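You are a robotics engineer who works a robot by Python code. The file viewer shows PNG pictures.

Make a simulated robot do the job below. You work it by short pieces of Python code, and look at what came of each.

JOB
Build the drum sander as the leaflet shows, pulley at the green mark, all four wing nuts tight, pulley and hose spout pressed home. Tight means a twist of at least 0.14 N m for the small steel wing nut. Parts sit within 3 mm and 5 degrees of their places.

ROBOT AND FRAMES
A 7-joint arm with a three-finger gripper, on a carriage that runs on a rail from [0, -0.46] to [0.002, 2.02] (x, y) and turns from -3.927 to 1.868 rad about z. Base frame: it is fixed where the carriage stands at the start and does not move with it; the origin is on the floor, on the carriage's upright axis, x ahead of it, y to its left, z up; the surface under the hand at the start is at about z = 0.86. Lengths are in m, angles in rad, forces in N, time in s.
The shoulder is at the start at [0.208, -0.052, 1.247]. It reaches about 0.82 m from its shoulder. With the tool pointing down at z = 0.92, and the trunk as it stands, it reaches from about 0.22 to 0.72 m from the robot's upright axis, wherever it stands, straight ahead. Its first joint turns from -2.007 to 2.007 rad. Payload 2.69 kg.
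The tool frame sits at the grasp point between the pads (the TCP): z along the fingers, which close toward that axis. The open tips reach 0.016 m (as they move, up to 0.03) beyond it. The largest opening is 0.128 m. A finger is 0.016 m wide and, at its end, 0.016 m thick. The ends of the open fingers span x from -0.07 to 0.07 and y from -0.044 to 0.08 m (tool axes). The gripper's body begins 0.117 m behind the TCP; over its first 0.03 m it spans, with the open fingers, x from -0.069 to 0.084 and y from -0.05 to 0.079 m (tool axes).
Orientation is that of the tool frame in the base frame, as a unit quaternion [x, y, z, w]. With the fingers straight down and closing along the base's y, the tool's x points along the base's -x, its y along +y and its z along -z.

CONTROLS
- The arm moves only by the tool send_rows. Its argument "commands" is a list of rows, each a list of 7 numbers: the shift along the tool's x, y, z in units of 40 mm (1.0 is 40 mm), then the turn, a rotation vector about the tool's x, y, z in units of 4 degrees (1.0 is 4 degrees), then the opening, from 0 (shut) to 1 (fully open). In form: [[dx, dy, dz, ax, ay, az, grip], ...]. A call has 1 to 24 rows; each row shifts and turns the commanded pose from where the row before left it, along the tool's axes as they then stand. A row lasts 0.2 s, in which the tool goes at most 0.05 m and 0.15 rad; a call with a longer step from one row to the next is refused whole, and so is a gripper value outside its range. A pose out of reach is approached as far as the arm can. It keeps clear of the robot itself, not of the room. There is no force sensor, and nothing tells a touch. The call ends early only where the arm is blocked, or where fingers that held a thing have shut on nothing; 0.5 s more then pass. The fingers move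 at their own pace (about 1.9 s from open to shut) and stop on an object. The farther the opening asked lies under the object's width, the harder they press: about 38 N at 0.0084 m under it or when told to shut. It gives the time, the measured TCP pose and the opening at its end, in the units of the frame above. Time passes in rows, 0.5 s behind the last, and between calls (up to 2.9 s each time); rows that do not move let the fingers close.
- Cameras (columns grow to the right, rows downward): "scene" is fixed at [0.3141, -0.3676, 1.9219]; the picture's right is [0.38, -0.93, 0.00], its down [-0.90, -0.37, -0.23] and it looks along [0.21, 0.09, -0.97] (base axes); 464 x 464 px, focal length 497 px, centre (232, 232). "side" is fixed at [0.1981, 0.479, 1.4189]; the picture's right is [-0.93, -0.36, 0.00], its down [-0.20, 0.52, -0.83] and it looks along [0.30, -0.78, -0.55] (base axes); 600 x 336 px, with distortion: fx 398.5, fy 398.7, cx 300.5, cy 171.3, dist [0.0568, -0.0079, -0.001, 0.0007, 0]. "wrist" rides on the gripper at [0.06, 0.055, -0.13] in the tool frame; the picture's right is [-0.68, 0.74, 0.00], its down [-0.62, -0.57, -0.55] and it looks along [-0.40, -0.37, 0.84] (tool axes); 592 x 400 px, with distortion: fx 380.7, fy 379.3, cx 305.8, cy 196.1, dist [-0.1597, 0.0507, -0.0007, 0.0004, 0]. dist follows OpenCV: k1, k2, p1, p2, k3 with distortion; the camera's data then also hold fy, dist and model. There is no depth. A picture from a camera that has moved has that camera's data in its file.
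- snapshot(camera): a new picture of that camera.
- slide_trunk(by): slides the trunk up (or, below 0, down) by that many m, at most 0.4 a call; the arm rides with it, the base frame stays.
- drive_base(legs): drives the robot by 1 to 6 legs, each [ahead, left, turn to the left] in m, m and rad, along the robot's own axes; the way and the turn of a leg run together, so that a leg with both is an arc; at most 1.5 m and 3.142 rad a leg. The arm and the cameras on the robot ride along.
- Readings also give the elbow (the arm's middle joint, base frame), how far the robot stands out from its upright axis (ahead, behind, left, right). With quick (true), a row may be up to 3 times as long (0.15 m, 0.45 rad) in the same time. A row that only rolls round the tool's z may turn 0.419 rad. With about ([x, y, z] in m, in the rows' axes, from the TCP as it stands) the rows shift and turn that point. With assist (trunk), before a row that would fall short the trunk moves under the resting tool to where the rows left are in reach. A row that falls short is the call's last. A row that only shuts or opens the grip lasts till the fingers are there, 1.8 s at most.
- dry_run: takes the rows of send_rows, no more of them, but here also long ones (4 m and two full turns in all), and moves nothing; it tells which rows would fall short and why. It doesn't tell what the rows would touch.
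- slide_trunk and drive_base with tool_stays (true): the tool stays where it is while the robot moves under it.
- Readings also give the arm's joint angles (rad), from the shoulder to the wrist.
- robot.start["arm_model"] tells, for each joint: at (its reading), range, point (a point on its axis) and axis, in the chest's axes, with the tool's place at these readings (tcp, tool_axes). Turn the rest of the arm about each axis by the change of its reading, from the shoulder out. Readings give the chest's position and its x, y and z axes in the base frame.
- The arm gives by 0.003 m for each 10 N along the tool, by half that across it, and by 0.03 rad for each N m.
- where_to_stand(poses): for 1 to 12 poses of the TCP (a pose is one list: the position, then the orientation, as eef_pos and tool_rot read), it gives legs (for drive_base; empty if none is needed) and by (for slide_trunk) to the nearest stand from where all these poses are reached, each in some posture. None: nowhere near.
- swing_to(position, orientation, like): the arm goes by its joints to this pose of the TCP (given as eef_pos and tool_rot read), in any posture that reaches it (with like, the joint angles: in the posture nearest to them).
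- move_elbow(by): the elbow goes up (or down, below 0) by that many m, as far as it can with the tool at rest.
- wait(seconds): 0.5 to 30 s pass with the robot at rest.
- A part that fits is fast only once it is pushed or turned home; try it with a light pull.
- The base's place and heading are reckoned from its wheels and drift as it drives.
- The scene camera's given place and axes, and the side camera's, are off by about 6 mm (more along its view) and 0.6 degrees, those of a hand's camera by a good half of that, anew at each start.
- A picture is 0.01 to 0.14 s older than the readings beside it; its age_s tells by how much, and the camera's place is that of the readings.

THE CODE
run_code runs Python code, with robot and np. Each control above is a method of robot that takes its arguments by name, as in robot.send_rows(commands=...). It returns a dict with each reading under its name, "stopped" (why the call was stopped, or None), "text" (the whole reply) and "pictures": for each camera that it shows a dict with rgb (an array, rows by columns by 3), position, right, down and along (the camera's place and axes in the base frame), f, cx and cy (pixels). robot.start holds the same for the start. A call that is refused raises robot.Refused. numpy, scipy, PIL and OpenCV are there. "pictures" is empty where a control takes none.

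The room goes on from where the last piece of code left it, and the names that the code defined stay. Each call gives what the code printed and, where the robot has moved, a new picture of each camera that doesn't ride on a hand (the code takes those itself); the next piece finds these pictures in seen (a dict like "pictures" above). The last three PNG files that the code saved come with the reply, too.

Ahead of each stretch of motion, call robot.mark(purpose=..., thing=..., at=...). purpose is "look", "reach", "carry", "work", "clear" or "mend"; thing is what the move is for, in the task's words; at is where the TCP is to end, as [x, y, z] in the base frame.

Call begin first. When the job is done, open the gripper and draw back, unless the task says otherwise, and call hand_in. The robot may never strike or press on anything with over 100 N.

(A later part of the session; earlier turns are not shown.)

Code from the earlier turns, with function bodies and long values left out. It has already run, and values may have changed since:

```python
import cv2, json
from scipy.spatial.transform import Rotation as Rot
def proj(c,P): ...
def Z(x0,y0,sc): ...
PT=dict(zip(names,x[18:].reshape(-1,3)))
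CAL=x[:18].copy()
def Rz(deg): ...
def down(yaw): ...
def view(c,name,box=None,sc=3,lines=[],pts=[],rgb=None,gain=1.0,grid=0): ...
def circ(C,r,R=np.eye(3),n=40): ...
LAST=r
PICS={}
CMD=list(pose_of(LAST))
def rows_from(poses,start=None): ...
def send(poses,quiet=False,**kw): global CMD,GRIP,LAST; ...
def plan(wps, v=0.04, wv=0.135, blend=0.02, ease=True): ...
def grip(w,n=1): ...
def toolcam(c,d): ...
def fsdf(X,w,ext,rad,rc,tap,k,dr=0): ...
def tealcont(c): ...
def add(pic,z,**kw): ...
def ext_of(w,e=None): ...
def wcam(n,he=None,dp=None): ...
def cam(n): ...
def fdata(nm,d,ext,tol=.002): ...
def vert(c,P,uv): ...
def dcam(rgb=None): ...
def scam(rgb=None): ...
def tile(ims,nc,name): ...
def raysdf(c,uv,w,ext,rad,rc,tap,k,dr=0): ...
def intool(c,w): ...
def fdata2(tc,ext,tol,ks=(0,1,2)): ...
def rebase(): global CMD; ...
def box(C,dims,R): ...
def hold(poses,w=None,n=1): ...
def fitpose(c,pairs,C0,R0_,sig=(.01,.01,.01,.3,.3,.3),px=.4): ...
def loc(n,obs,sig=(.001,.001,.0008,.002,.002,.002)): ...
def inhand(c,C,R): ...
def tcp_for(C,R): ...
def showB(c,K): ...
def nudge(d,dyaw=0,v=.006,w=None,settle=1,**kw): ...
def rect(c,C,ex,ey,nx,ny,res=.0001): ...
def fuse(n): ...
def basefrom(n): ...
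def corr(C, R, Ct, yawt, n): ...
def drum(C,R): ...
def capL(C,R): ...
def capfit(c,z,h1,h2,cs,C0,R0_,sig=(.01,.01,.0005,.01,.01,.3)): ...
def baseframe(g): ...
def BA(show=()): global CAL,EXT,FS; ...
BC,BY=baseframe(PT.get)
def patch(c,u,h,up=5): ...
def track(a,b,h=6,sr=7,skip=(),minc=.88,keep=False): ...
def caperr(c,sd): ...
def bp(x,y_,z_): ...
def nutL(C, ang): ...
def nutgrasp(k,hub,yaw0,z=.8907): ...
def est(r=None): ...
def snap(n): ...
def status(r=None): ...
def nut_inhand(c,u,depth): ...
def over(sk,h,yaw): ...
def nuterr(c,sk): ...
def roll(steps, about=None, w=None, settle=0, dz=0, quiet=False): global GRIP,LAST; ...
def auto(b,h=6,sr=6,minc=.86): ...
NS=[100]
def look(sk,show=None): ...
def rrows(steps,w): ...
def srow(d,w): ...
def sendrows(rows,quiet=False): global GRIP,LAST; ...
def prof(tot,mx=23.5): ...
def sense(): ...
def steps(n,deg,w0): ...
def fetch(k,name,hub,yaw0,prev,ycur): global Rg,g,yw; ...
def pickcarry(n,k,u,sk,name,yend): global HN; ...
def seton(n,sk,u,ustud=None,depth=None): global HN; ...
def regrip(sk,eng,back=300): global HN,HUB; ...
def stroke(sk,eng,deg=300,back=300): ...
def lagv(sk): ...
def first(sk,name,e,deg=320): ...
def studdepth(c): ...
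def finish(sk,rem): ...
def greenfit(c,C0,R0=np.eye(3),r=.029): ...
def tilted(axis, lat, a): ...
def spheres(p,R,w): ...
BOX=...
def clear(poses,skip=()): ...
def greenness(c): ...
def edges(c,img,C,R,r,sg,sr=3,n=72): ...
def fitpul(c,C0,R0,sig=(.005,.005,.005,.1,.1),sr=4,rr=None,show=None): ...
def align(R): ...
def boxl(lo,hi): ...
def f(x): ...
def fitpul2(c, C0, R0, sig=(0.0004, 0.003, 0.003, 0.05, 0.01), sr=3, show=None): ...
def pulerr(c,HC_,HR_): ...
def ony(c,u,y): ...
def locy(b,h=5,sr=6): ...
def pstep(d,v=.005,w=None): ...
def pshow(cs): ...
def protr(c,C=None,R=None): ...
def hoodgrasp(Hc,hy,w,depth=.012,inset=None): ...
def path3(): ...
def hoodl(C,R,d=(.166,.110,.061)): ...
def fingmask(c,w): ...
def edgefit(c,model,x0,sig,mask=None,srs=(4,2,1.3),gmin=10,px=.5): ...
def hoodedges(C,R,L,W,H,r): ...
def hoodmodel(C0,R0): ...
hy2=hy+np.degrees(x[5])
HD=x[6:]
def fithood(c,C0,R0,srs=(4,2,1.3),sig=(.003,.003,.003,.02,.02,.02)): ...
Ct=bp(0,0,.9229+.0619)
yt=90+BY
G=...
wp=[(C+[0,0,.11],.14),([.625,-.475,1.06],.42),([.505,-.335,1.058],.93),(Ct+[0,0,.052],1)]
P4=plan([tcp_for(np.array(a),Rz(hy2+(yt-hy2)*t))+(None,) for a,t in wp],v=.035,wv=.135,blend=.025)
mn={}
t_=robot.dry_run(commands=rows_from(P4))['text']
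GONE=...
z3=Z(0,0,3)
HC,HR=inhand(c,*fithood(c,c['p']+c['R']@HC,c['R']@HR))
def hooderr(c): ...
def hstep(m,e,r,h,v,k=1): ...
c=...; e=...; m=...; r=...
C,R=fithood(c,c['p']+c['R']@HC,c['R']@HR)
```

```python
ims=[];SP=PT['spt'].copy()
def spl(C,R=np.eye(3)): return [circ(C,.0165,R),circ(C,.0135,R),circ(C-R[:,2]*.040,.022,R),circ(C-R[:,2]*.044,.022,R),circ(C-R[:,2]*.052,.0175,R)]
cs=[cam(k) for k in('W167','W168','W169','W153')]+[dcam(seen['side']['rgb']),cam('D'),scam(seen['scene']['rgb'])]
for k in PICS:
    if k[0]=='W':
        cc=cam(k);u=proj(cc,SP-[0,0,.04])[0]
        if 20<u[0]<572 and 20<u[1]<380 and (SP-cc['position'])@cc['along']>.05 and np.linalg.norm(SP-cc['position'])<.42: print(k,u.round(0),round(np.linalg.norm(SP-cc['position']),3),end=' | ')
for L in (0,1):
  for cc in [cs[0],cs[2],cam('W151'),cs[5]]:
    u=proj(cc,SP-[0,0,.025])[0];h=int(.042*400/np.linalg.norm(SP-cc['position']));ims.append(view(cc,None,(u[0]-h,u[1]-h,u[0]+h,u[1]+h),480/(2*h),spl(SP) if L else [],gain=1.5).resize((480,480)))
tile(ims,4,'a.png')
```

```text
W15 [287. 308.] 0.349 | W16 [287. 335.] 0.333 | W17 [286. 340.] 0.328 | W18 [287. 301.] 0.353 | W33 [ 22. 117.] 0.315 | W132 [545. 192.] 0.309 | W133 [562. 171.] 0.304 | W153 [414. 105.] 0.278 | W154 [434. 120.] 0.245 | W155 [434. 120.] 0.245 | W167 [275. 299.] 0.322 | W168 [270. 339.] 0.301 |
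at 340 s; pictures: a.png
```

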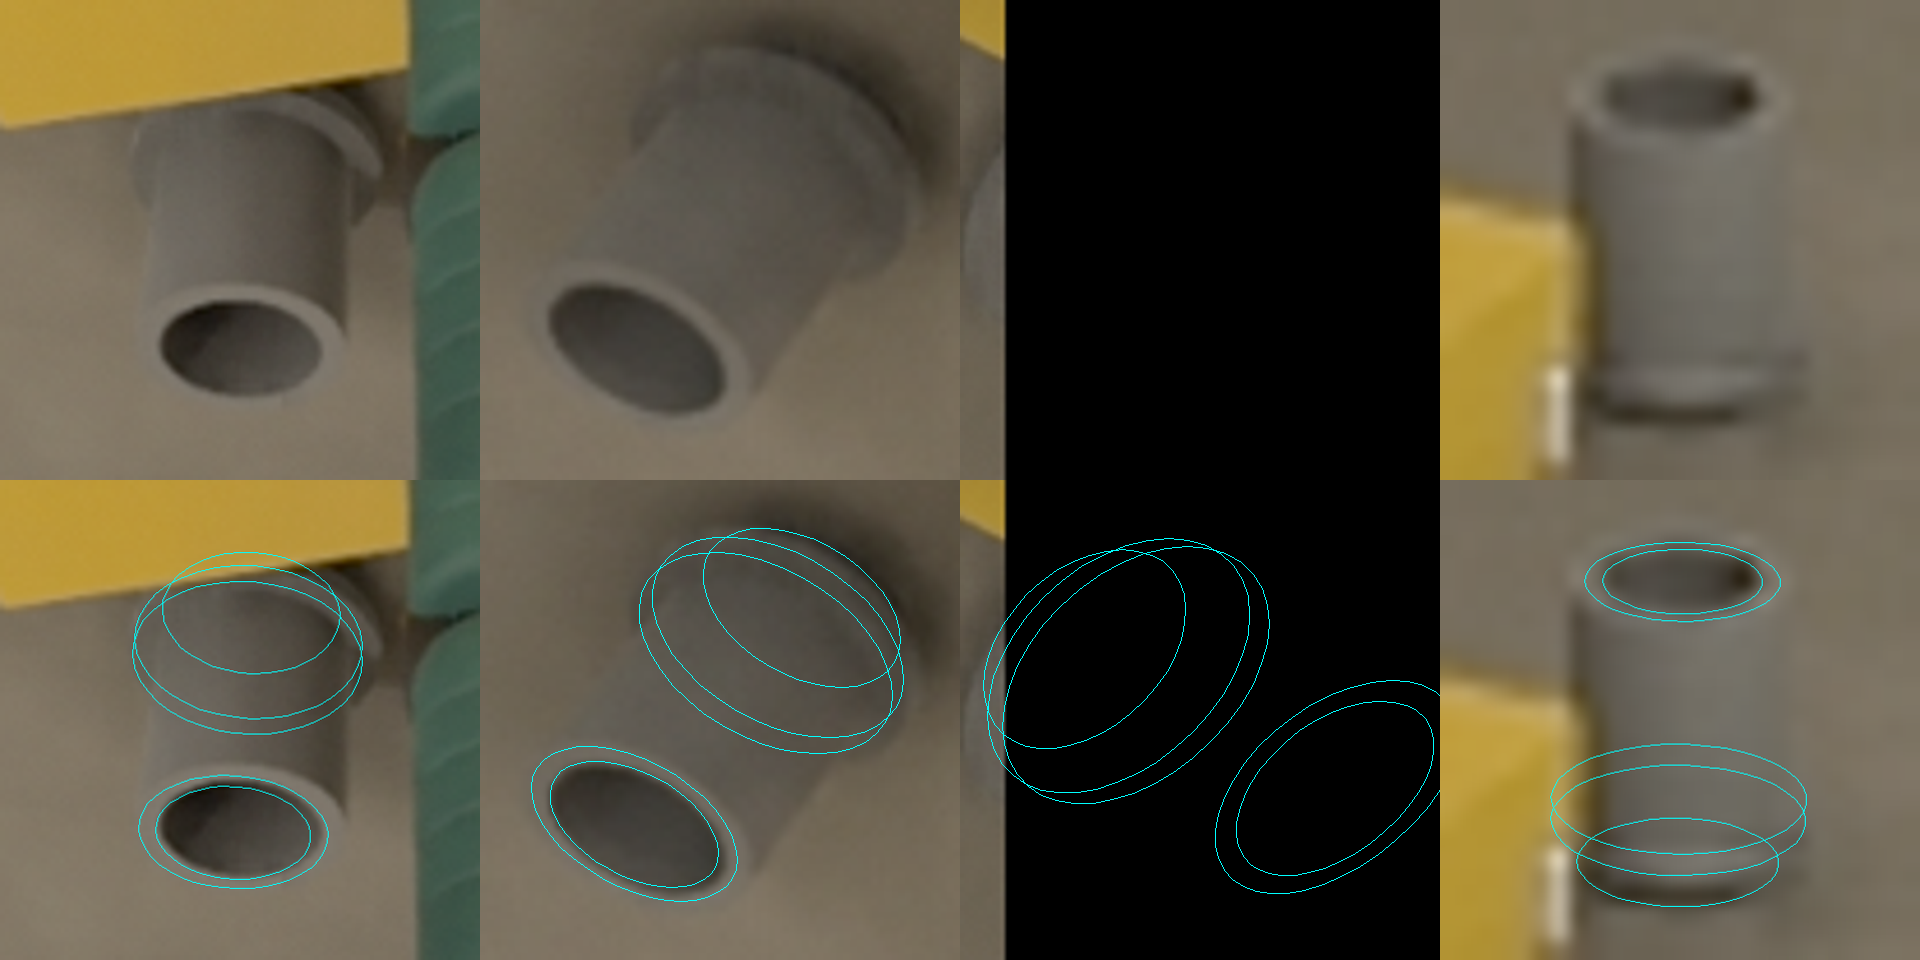

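```python
BOX['hood']=([.434,-.399,.86],[.545,-.232,.985])
SP=np.array([.5708,-.6325,.9125]);Rs=down(30)
def path5(): return plan([(CMD[0]+[0,0,.046],None,.066),([.555,-.585,1.04],Rs,.056),(SP+[0,0,.046],Rs,.056)],v=.036,blend=.015)
robot.mark(purpose='clear',thing='hood',at=list(CMD[0]+[0,0,.046]))
send([(CMD[0],CMD[1],.066/.128)])
P5=path5();print(len(P5),clear(P5[1:]),[(p-CMD[0]).round(4) for p,_,_ in P5[:3]])
if min(v[0] for v in clear(P5[1:]).values())>9:
    robot.mark(purpose='reach',thing='hose spout',at=list(SP+[0,0,.006]))
    send(hold(P5));c=snap('W174');NS[0]=174
    def spl(C,R=np.eye(3)): return [circ(C,.018,R),circ(C,.014,R),circ(C-R[:,2]*.040,.024,R),circ(C-R[:,2]*.044,.024,R),circ(C-R[:,2]*.052,.0178,R)]
    tile([view(c,None,(230,60,390,220),6,L,gain=1.4) for L in([],spl(SP))],2,'a.png')
```

```text
t 340.3 p [ 0.4434 -0.3137  0.9972] yaw 29.94 w 0.0659 | d mm [-0.6 -0.1 -1.4] mrad [-3.6  2.5 -2.1] | q7 -0.426 
14 {'plate': (np.float64(133.2), 5), 'capR': (np.float64(42.2), 5), 'capL': (np.float64(84.8), 0), 'drum': (np.float64(44.6), 3), 'hood': (np.float64(27.6), 3), 'spout': (np.float64(16.3), 12), 'table': (np.float64(67.4), 12), 'wall': (np.float64(163.6), 12), 'pulley': (np.float64(47.6), 6)} [array([ 0.    , -0.    ,  0.0159]), array([ 0.0024, -0.0059,  0.0448]), array([ 0.0154, -0.0376,  0.0454])]
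t 343.6 p [ 0.5708 -0.633   0.9588] yaw 30.15 w 0.0573 | d mm [ 0.  -0.5  0.3] mrad [-1.3 -2.   2.6] | q7 -1.306
at 344 s; pictures: scene, side, a.png
```

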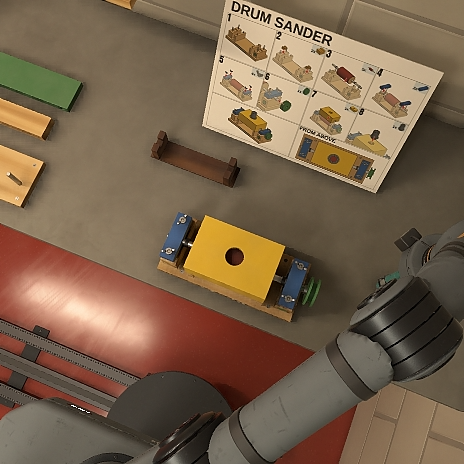

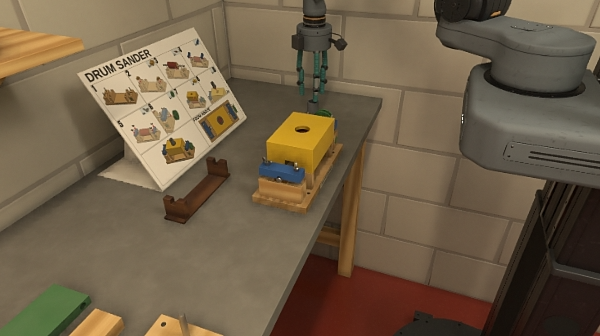

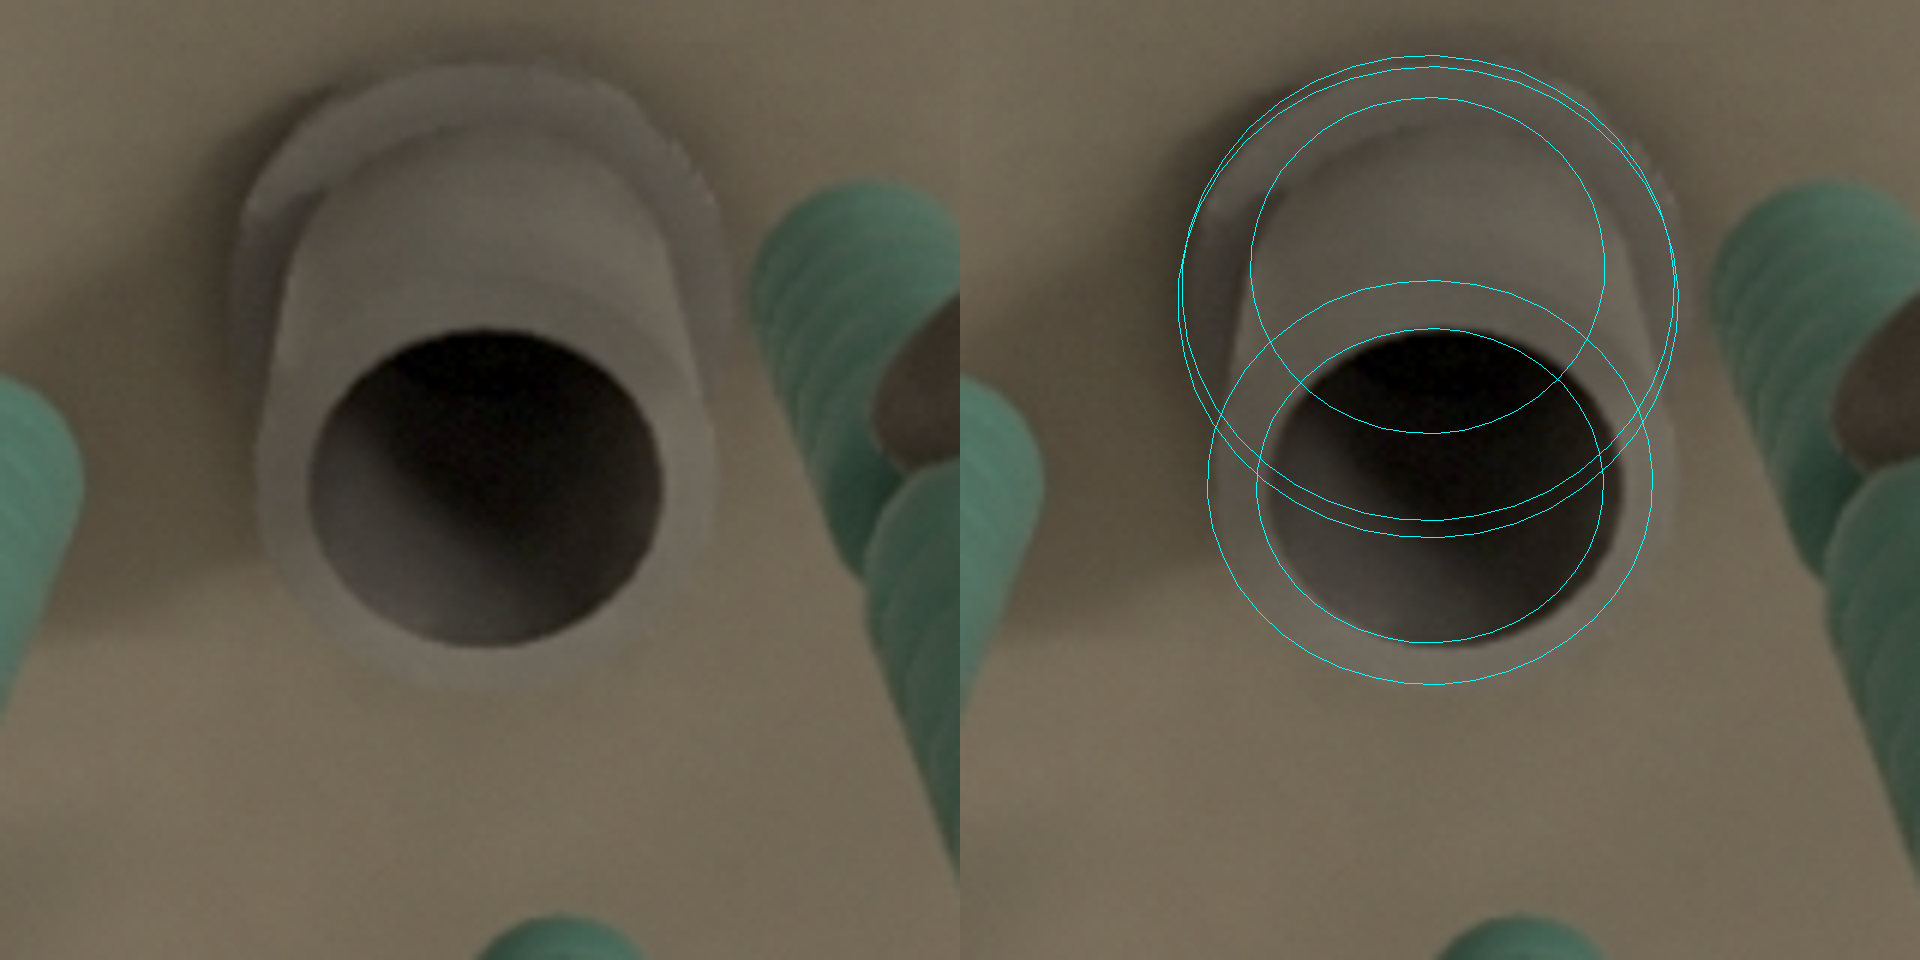

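```python
x=edgefit(c,lambda x:[circ(SP+x[:3],x[3],n=60)],np.r_[0,0,0,.014],[.003,.003,.0015,.0002],srs=(4,2,1.3));print(x*1e3)
SP2=SP+x[:3];RI=x[3];basefrom('W174')
send(hold(hold(plan([(SP2+[0,0,.030-.024],Rs,.048)],v=.018)),w=.028))
c=snap('W175');NS[0]=175;tc=toolcam(c,CAL[12:18])
x=edgefit(tc,lambda x:[circ(x[:3],x[3],n=60)],np.r_[0,0,.024,RI],[.0004,.0004,.002,.0002],fingmask(c,LAST['gripper_width']),srs=(4,2,1.3));print(x*1e3);HS=x[:3];RI=x[3]
print('top z',(c['p']+c['R']@HS))
Rf=np.diag([1,-1,-1.])
tile([view(tc,None,(230,60,390,220),6,L,gain=1.4) for L in([],spl(HS,Rf))],2,'a.png')
```

```text
edges [(60, 0.0)] med 0.09
[ 0.2497  1.231   0.5359 14.2433]
t 345.8 p [ 0.5698 -0.6315  0.9181] yaw 30.06 w 0.036 | d mm [-1.2 -0.2 -1. ] mrad [-0.3 -0.7  1.1] | q7 -1.278 
edges [(1, 0.17)] med 0.17
[-0.3057  0.1248 23.608  14.182 ]
top z [ 0.57   -0.6312  0.8945]
at 346 s; pictures: scene, side, a.png
```

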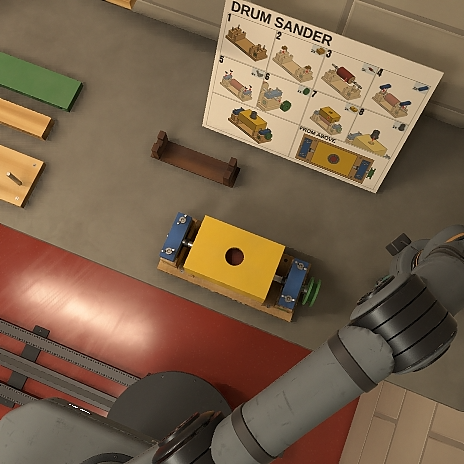

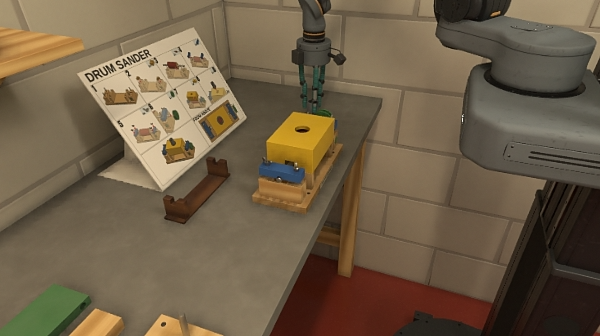

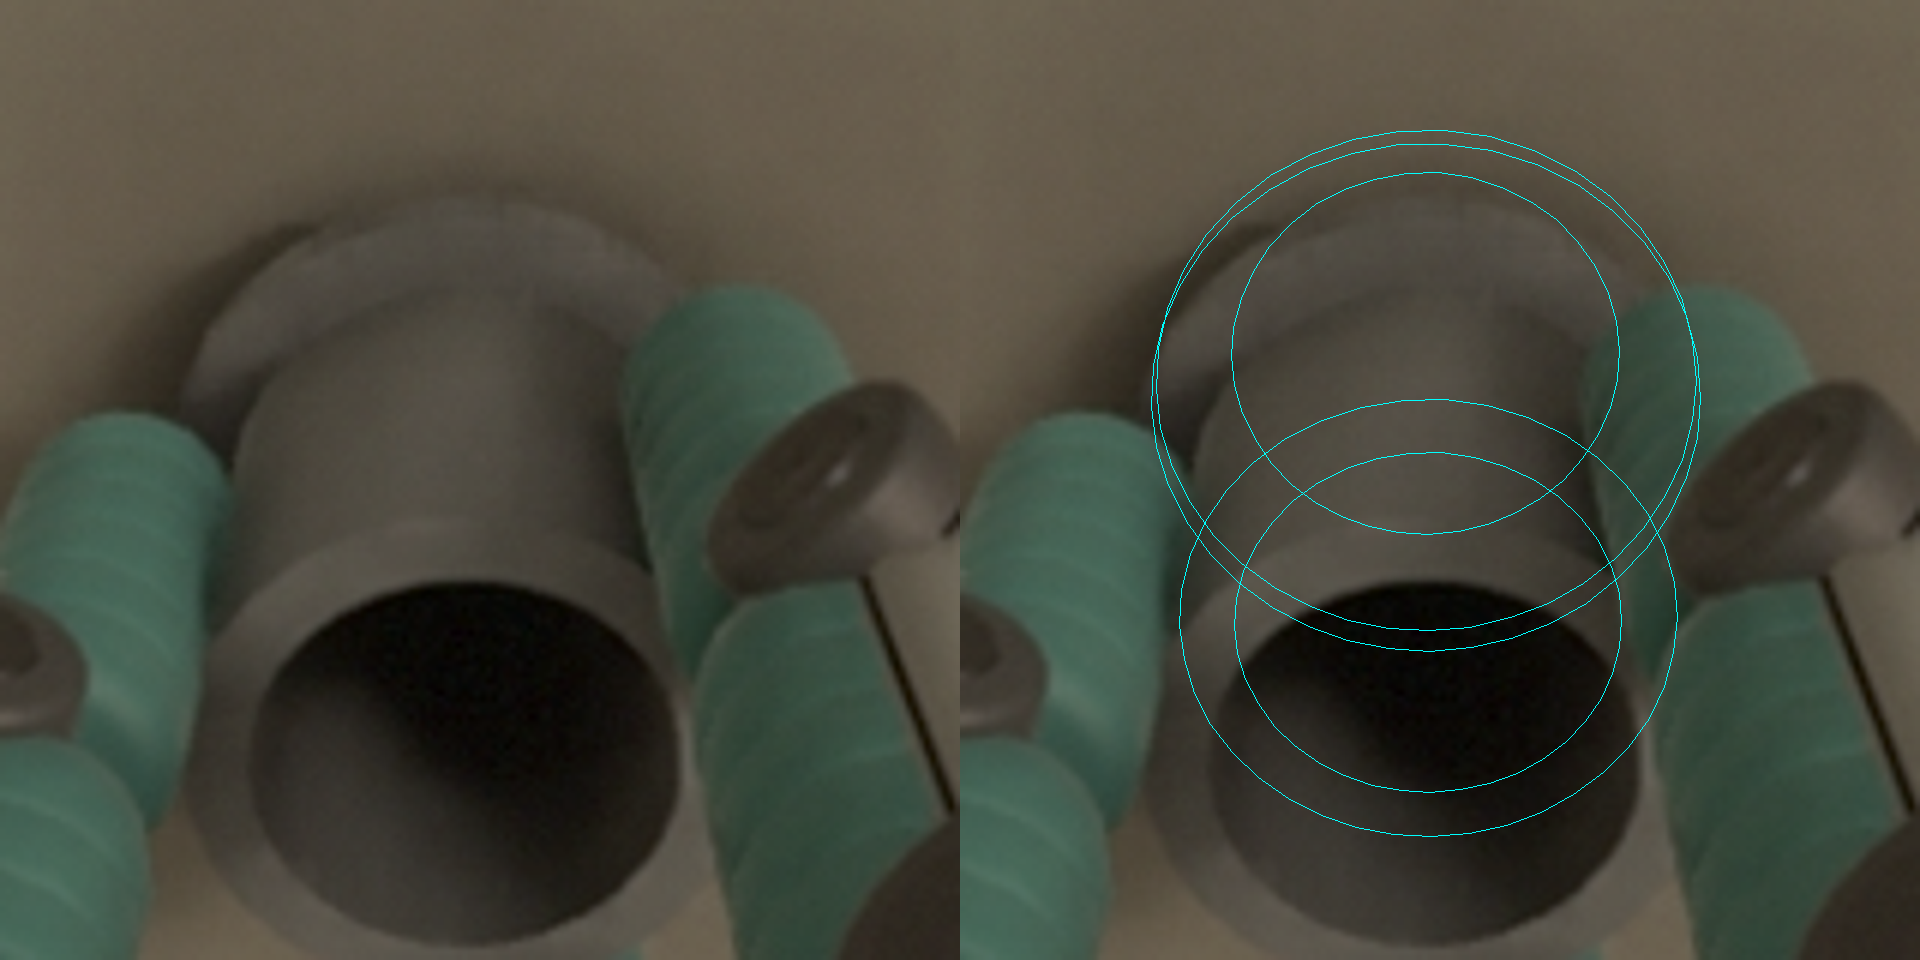

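```python
def fitsp(c,H0):
    tc=toolcam(c,CAL[12:18]);x=edgefit(tc,lambda x:[circ(x[:3],x[3],n=60)],np.r_[H0,.0141],[.0003,.0003,.002,.0002],None,srs=(4,2,1.3));print('spout in hand',(x*1e3).round(2));return x[:3]
HS=fitsp(c,[0,0,.006]);print('top',c['p']+c['R']@HS)
P6=plan([(CMD[0]+[0,.002,.04],None,None),([.548,-.545,1.066],None,None),([.494,-.332,1.072],None,None),(np.r_[Ct[:2],Ct[2]+.058+.010],None,None)],v=.036,blend=.025)
mn={}
for p,R_,g in P6[:-3]:
    X=np.r_[circ(p-[0,0,.058],.018),circ(p-[0,0,.05],.024)]
    for k in('pulley','capR','hood'):
        lo,hi=BOX[k];mn[k]=min(mn.get(k,9e9),round(np.linalg.norm(np.maximum(np.maximum(np.array(lo)-X,X-np.array(hi)),0),axis=1).min()*1e3))
t_=robot.dry_run(commands=rows_from(P6))['text'];print(len(P6),mn,t_)
if min(mn.values())>15 and t_.startswith('every'):
    robot.mark(purpose='carry',thing='hose spout',at=[float(Ct[0]),float(Ct[1]),float(Ct[2]+.05)])
    send(hold(P6));snap('W176');NS[0]=176;c=track('W169','W176');HS=fitsp(c,HS)
    Hh,Rhh=fithood(c,Ct,Rz(yt),srs=(2.5,1.5),sig=(.001,.001,.0005,.002,.002,.005))
    print('spigot vs hole',(c['p']+c['R']@(HS+[0,0,.052])-Hh)*1e3)
    view(c,'a.png',None,3,hoodedges(Hh,Rhh,*HD)+spl(c['p']+c['R']@HS,c['R']@Rf),gain=1.2)
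```

```text
edges [(58, 0.0)] med 0.05
spout in hand [-0.03 -0.02  3.98 14.09]
top [ 0.5699 -0.6315  0.9141]
14 {'pulley': 46, 'capR': 41, 'hood': 27} every row is in reach
t 349.0 p [ 0.4893 -0.315   1.0514] yaw 30.12 w 0.036 | d mm [-0.3  0.3 -1.4] mrad [-1.1 -1.4  2. ] | q7 -0.569 
tracked 1
loc W176 [ 0.49  0.01  0.01 -0.   -0.33  0.28] res [0.  0.1]
edges [(60, 0.0)] med 0.05
spout in hand [-0.02 -0.05  3.97 14.1 ]
edges [(14, -0.04), (10, -0.26), (0, None), (17, 0.09), (22, -0.03), (4, 0.17), (15, 0.14)] med 0.13
hood d [-0.7   0.15  0.32 -0.61 -5.51  1.41]
spigot vs hole [ 1.0775  0.0307 10.3384]
a.png Z(0,0,3)
at 349 s; pictures: scene, side, a.png
```

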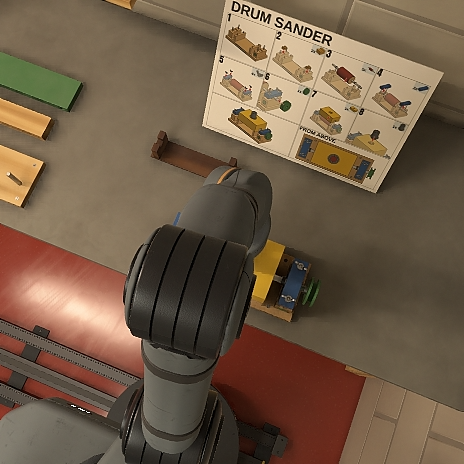

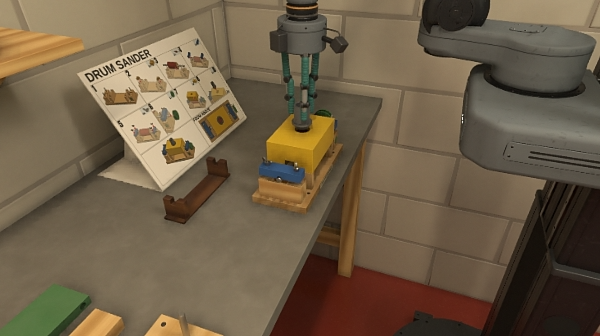

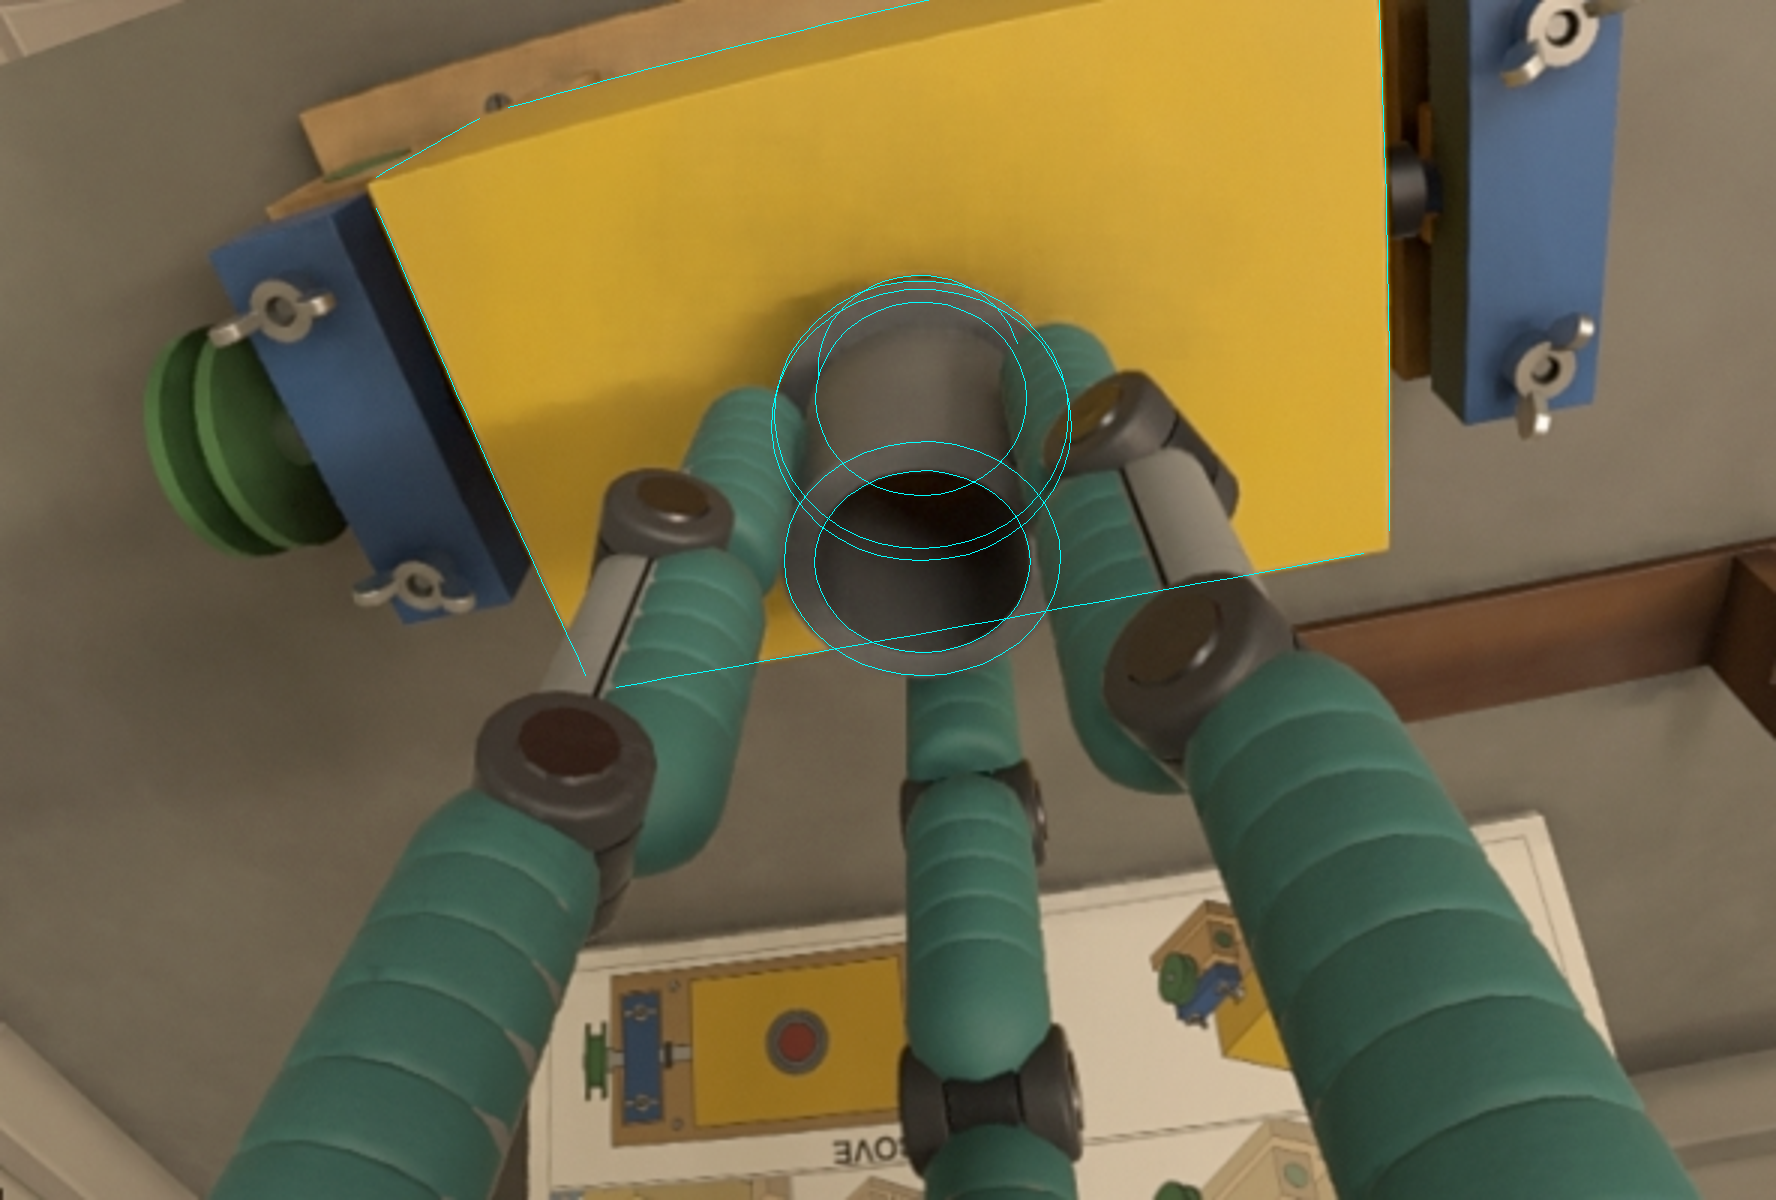

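```python
SH=.0535
def topedges(C,R):
    L,W,H,r=HD;ln=lambda a,b,n:C+(np.linspace(a,b,n+2)[1:-1]*[L/2,W/2,H])@R.T
    return [ln([-1,1,-1],[1,1,-1],30),ln([-1,1,0],[1,1,0],40),ln([-1,1,0],[-1,-1,0],30),ln([1,1,0],[1,-1,0],30),ln([-1,-1,0],[1,-1,0],90)]
def sperr(show=None,H0=None):
    global HS
    NS[0]+=1;m='W%d'%NS[0];c=snap(m);HS=fitsp(c,HS);mk=fingmask(c,.036);tc=toolcam(c,CAL[12:18])
    cv2.fillConvexPoly(mk,cv2.convexHull(np.concatenate([proj(tc,circ(HS,.02)),proj(tc,circ(HS+[0,0,.044],.026))]).astype(np.int32)),1)
    a=c['rgb'].astype(int);yel=cv2.dilate(((a[...,0]-a[...,2])>.55*a[...,0]).astype(np.uint8)*(a[...,0]>100).astype(np.uint8),np.ones((9,1),np.uint8));yel=cv2.erode(yel,np.ones((1,9),np.uint8));mk[170:]=1-yel[170:]
    C0=Ct if H0 is None else H0
    md=lambda x:topedges(C0+x[:3],Rot.from_rotvec(x[3:]).as_matrix()@Rz(yt));x=edgefit(c,md,np.zeros(6),[.002,.002,.002,.002,.002,.005],mk,srs=(4,2,1.3))
    Rh_=Rot.from_rotvec(x[3:]).as_matrix();e=Rh_.T@(c['p']+c['R']@(HS+[0,0,SH])-C0-x[:3])*1e3
    print(m,'hood d',(x*1e3).round(2),'spigot vs hole',e.round(2),'tilt mrad',(Rh_.T@c['R'][:,2]*1e3)[:2].round(1))
    if show: view(c,show,(40,0,560,260),3.4,md(x),gain=1.2)
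    return c,e,x
c,e,x=sperr('a.png')
Dn=dcam(seen['side']['rgb']);u=proj(Dn,Ct)[0];Cs=c['p']+c['R']@HS
tile([view(Dn,None,(u[0]-22,u[1]-30,u[0]+22,u[1]+12),18,L,gain=1.2) for L in([],spl(Cs)+[circ(Ct,.018)])],2,'b.png')
```

```text
edges [(60, -0.0)] med 0.05
spout in hand [-0.02 -0.05  3.97 14.1 ]
edges [(8, 0.05), (28, 0.0), (18, 0.03), (26, -0.0), (19, -0.0)] med 0.10
W177 hood d [-0.91  0.13  0.3  -0.28 -0.1   0.44] spigot vs hole [0.78 0.03 8.85] tilt mrad [ 1.3 -0.8]
a.png Z(40,0,3.4)
at 349 s; pictures: a.png, b.png
```

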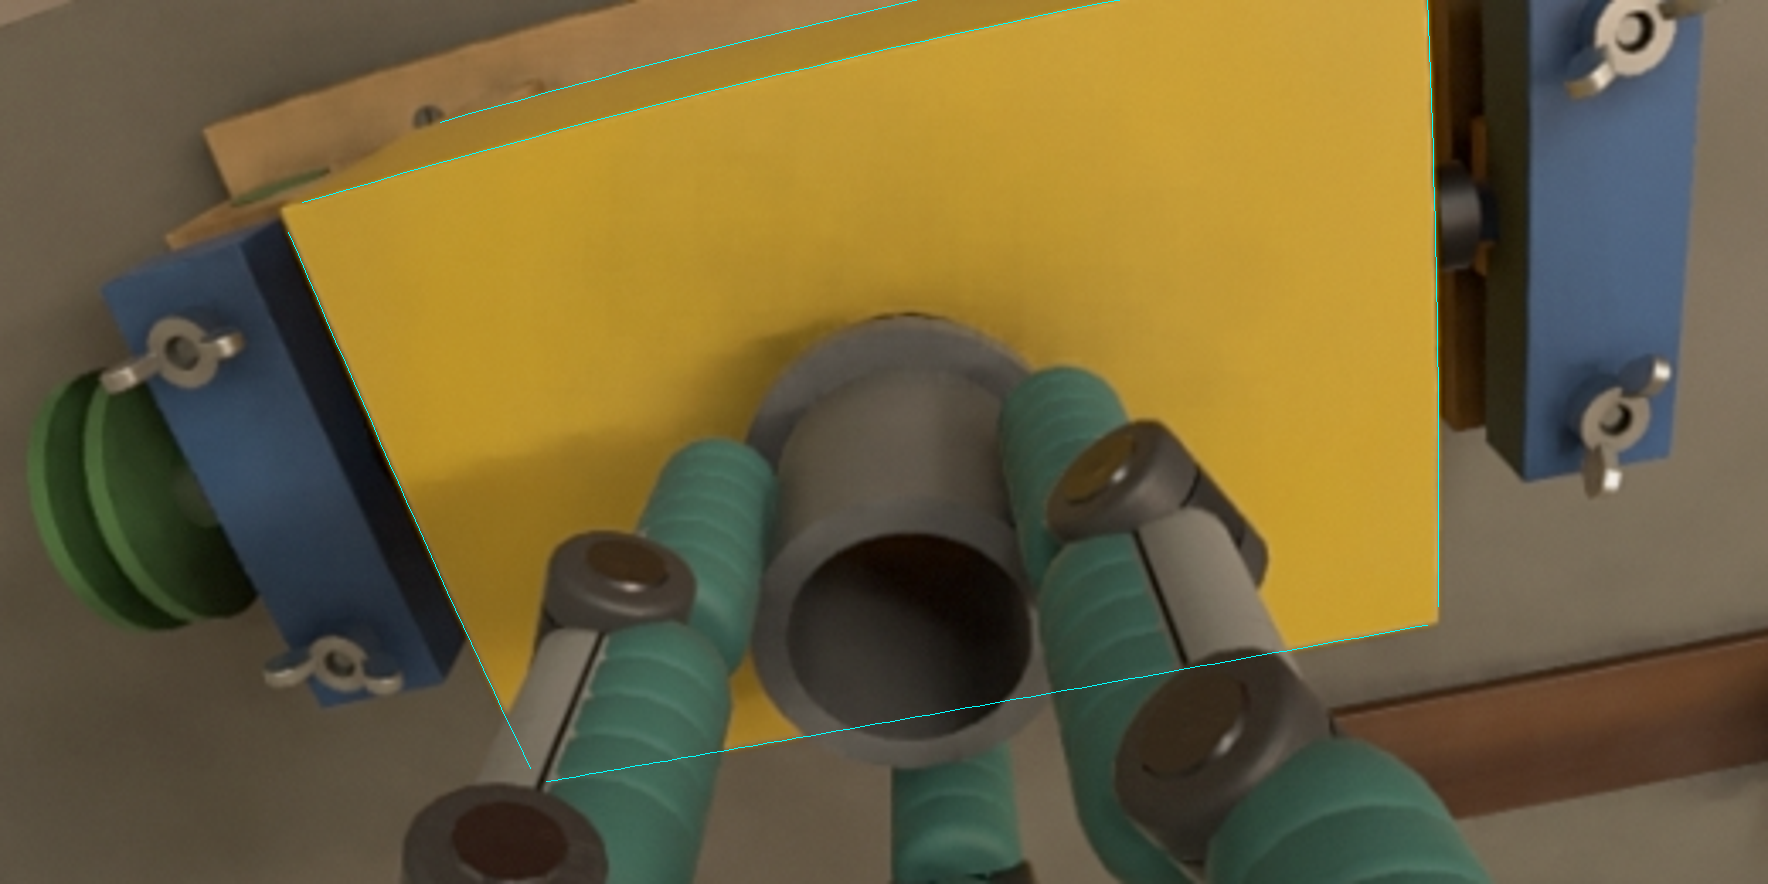

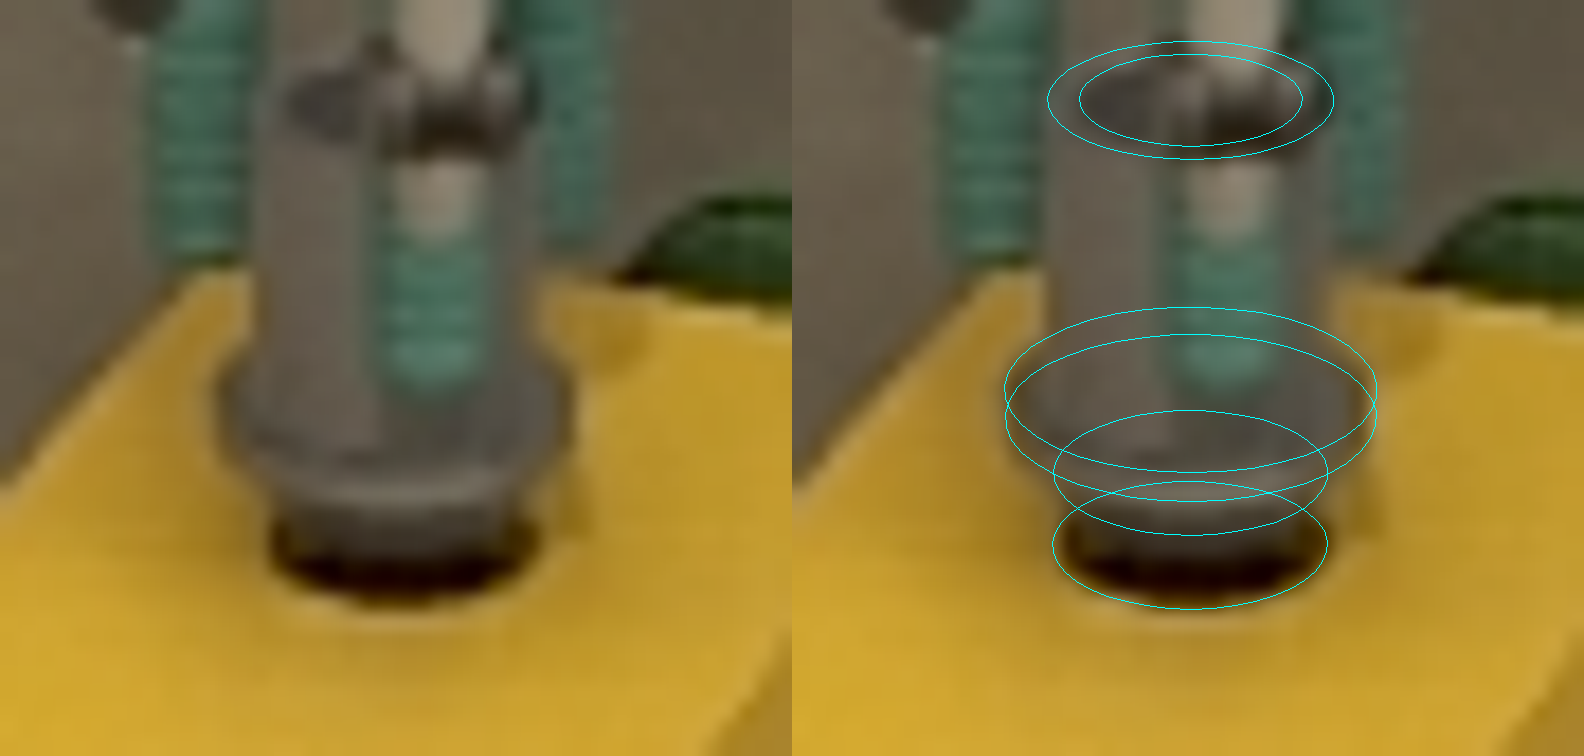

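```python
SH=.054;c,e,x=sperr();E0=e[2]-CMD[0][2]*1e3
def sstep(d,v):
    nudge(d,v=v);c,e,x=sperr();lag=e[2]-CMD[0][2]*1e3-E0;print('lag %.2f'%lag);return c,e,x,lag
c,e,x,lag=sstep([-e[0],-e[1],.8-e[2]],.006)
if np.hypot(e[0],e[1])<1.1:
    robot.mark(purpose='work',thing='hose spout',at=list(CMD[0]-[0,0,.011]))
    c,e,x,lag=sstep([-.7*e[0],-.7*e[1],-6-e[2]],.004)
    if e[2]<-3: c,e,x,lag=sstep([0,0,-8],.003)
Dn=dcam(robot.snapshot(camera='side')['pictures']['side']['rgb'])
tile([view(Dn,None,(u[0]-22,u[1]-30,u[0]+22,u[1]+12),18,gain=1.2),view(c,None,(230,70,390,230),4.7,gain=1.2)],2,'a.png')
```

```text
edges [(59, 0.0)] med 0.05
spout in hand [-0.02 -0.05  3.97 14.09]
edges [(12, -0.03), (28, 0.0), (18, -0.0), (26, 0.04), (19, 0.0)] med 0.06
W178 hood d [-0.91  0.13  0.3  -0.12  0.08  0.57] spigot vs hole [0.78 0.04 8.35] tilt mrad [ 1.5 -0.9]
t 349.9 p [ 0.4888 -0.3156  1.0444] yaw 30.09 w 0.036 | d mm [-0.  -0.3 -0.9] mrad [-0.8 -1.2  1.6] | q7 -0.56 
edges [(60, -0.0)] med 0.06
spout in hand [-0.03 -0.05  3.96 14.09]
edges [(10, -0.0), (31, 0.01), (16, 0.05), (25, -0.0), (22, -0.05)] med 0.06
W179 hood d [-0.45 -0.5   0.02 -0.61  1.24 -0.75] spigot vs hole [-0.22  0.04  1.61] tilt mrad [ 2.4 -0.2]
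lag 0.81
t 351.0 p [ 0.4894 -0.3148  1.0369] yaw 30.07 w 0.036 | d mm [ 0.4  0.5 -0.8] mrad [-1.3 -1.8  1.2] | q7 -0.546 
edges [(60, -0.0)] med 0.09
spout in hand [-0.03 -0.05  3.98 14.1 ]
edges [(11, 0.0), (32, 0.0), (15, -0.0), (24, 0.0), (29, -0.0)] med 0.05
W180 hood d [ 0.24 -0.1   0.1  -0.11  0.27 -1.36] spigot vs hole [-0.27  0.47 -6.  ] tilt mrad [ 2.1 -1.2]
lag 0.81
t 352.3 p [ 0.4897 -0.3144  1.0339] yaw 30.15 w 0.036 | d mm [0.7 1.  4.3] mrad [-2.7 -1.4  2.5] | q7 -0.543 
edges [(60, -0.0)] med 0.10
spout in hand [-0.03 -0.05  3.96 14.09]
edges [(14, 0.07), (32, -0.01), (15, 0.01), (24, -0.03), (30, 0.0)] med 0.06
W181 hood d [ 0.3   0.74 -0.64 -0.99  1.74  0.79] spigot vs hole [-0.05 -0.03 -8.21] tilt mrad [ 3.1 -1.7]
lag 6.60
at 352 s; pictures: scene, side, a.png
```

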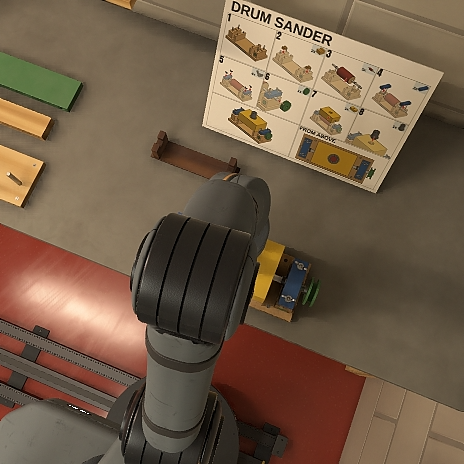

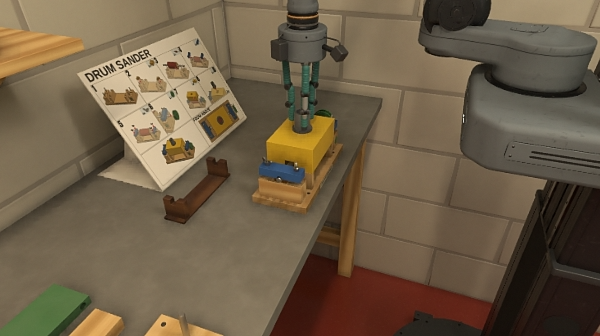

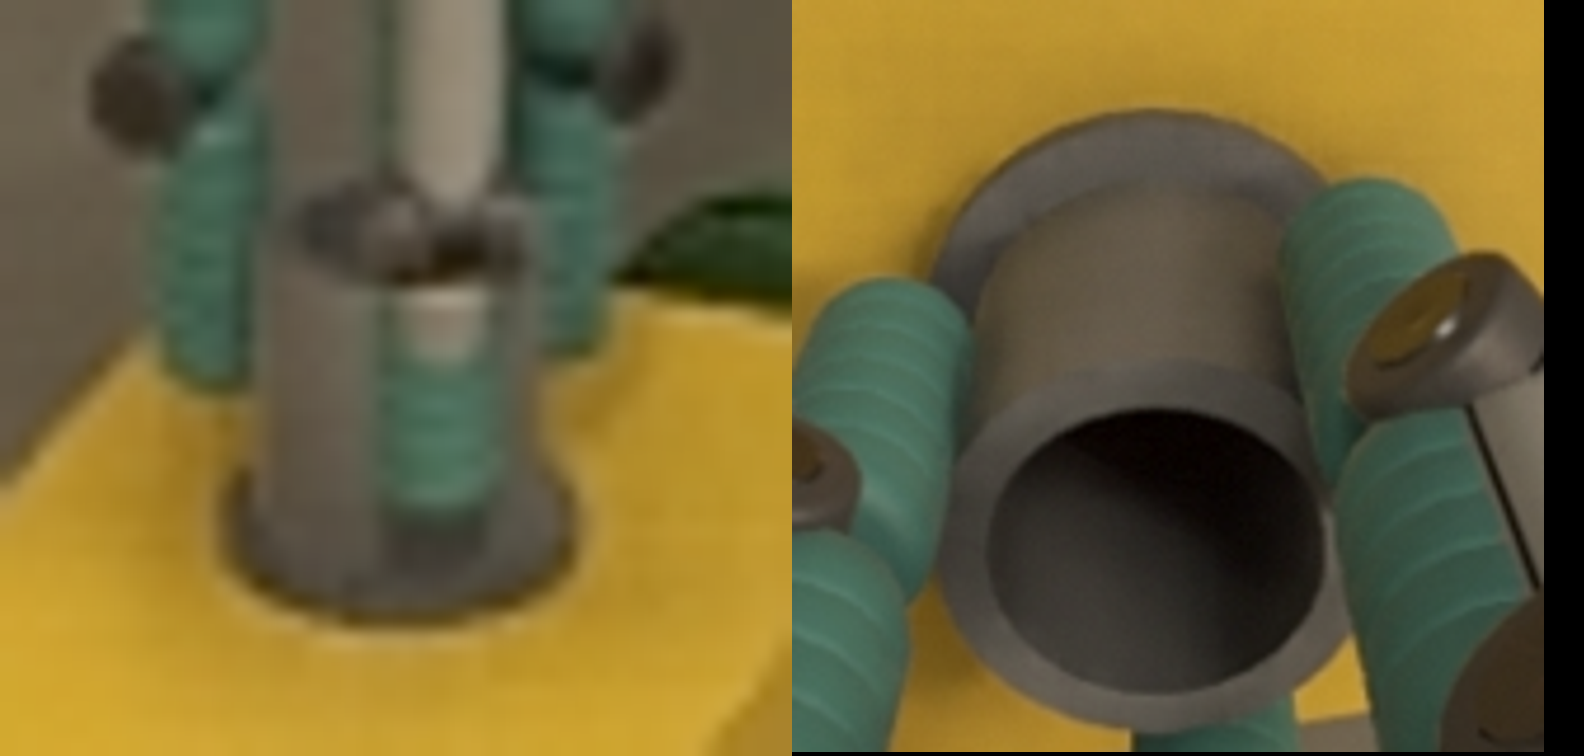

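```python
D1=Dn
c,e,x,lag=sstep([0,0,-4.2],.003)
tc=toolcam(c,CAL[12:18]);az=np.radians(42.5);t=az+np.linspace(-1.25,.75,40)
for t in (az+np.linspace(-1.3,.8,40),az+np.linspace(-.8,1.3,40)):
    xx=edgefit(tc,lambda x:[HS+[0,0,x[0]]+x[1]*np.c_[np.cos(t),np.sin(t),0*t]],np.r_[.045,.024],[.004,.002],fingmask(c,.036),srs=(3,1.5),gmin=25);print('flange underside below top, radius',xx*1e3,' top over hood',SH*1e3+e[2])
Dn=dcam(robot.snapshot(camera='side')['pictures']['side']['rgb'])
tile([view(k,None,(u[0]-22,u[1]-30,u[0]+22,u[1]+12),14,L,gain=1.2) for k,L in((D1,[]),(Dn,[]),(Dn,[circ(Ct,.024)]))],3,'a.png')
```

```text
t 353.4 p [ 0.4901 -0.3148  1.0345] yaw 30.21 w 0.036 | d mm [1.1 0.5 9.1] mrad [-1.  -4.2  3.8] | q7 -0.545 
edges [(60, -0.0)] med 0.05
spout in hand [-0.06 -0.05  3.8  14.07]
edges [(14, 0.05), (32, 0.0), (15, 0.05), (24, -0.05), (31, -0.05)] med 0.10
W182 hood d [ 0.8   0.4   0.06 -0.19  1.72  1.05] spigot vs hole [ 0.04 -0.05 -8.12] tilt mrad [ 5.9 -0.9]
lag 10.89
edges [(34, 0.0)] med 0.05
flange underside below top, radius [45.058  23.9892]  top over hood 45.880351746850835
edges [(30, 0.0)] med 0.05
flange underside below top, radius [45.141  23.9621]  top over hood 45.880351746850835
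at 353 s; pictures: scene, side, a.png
```

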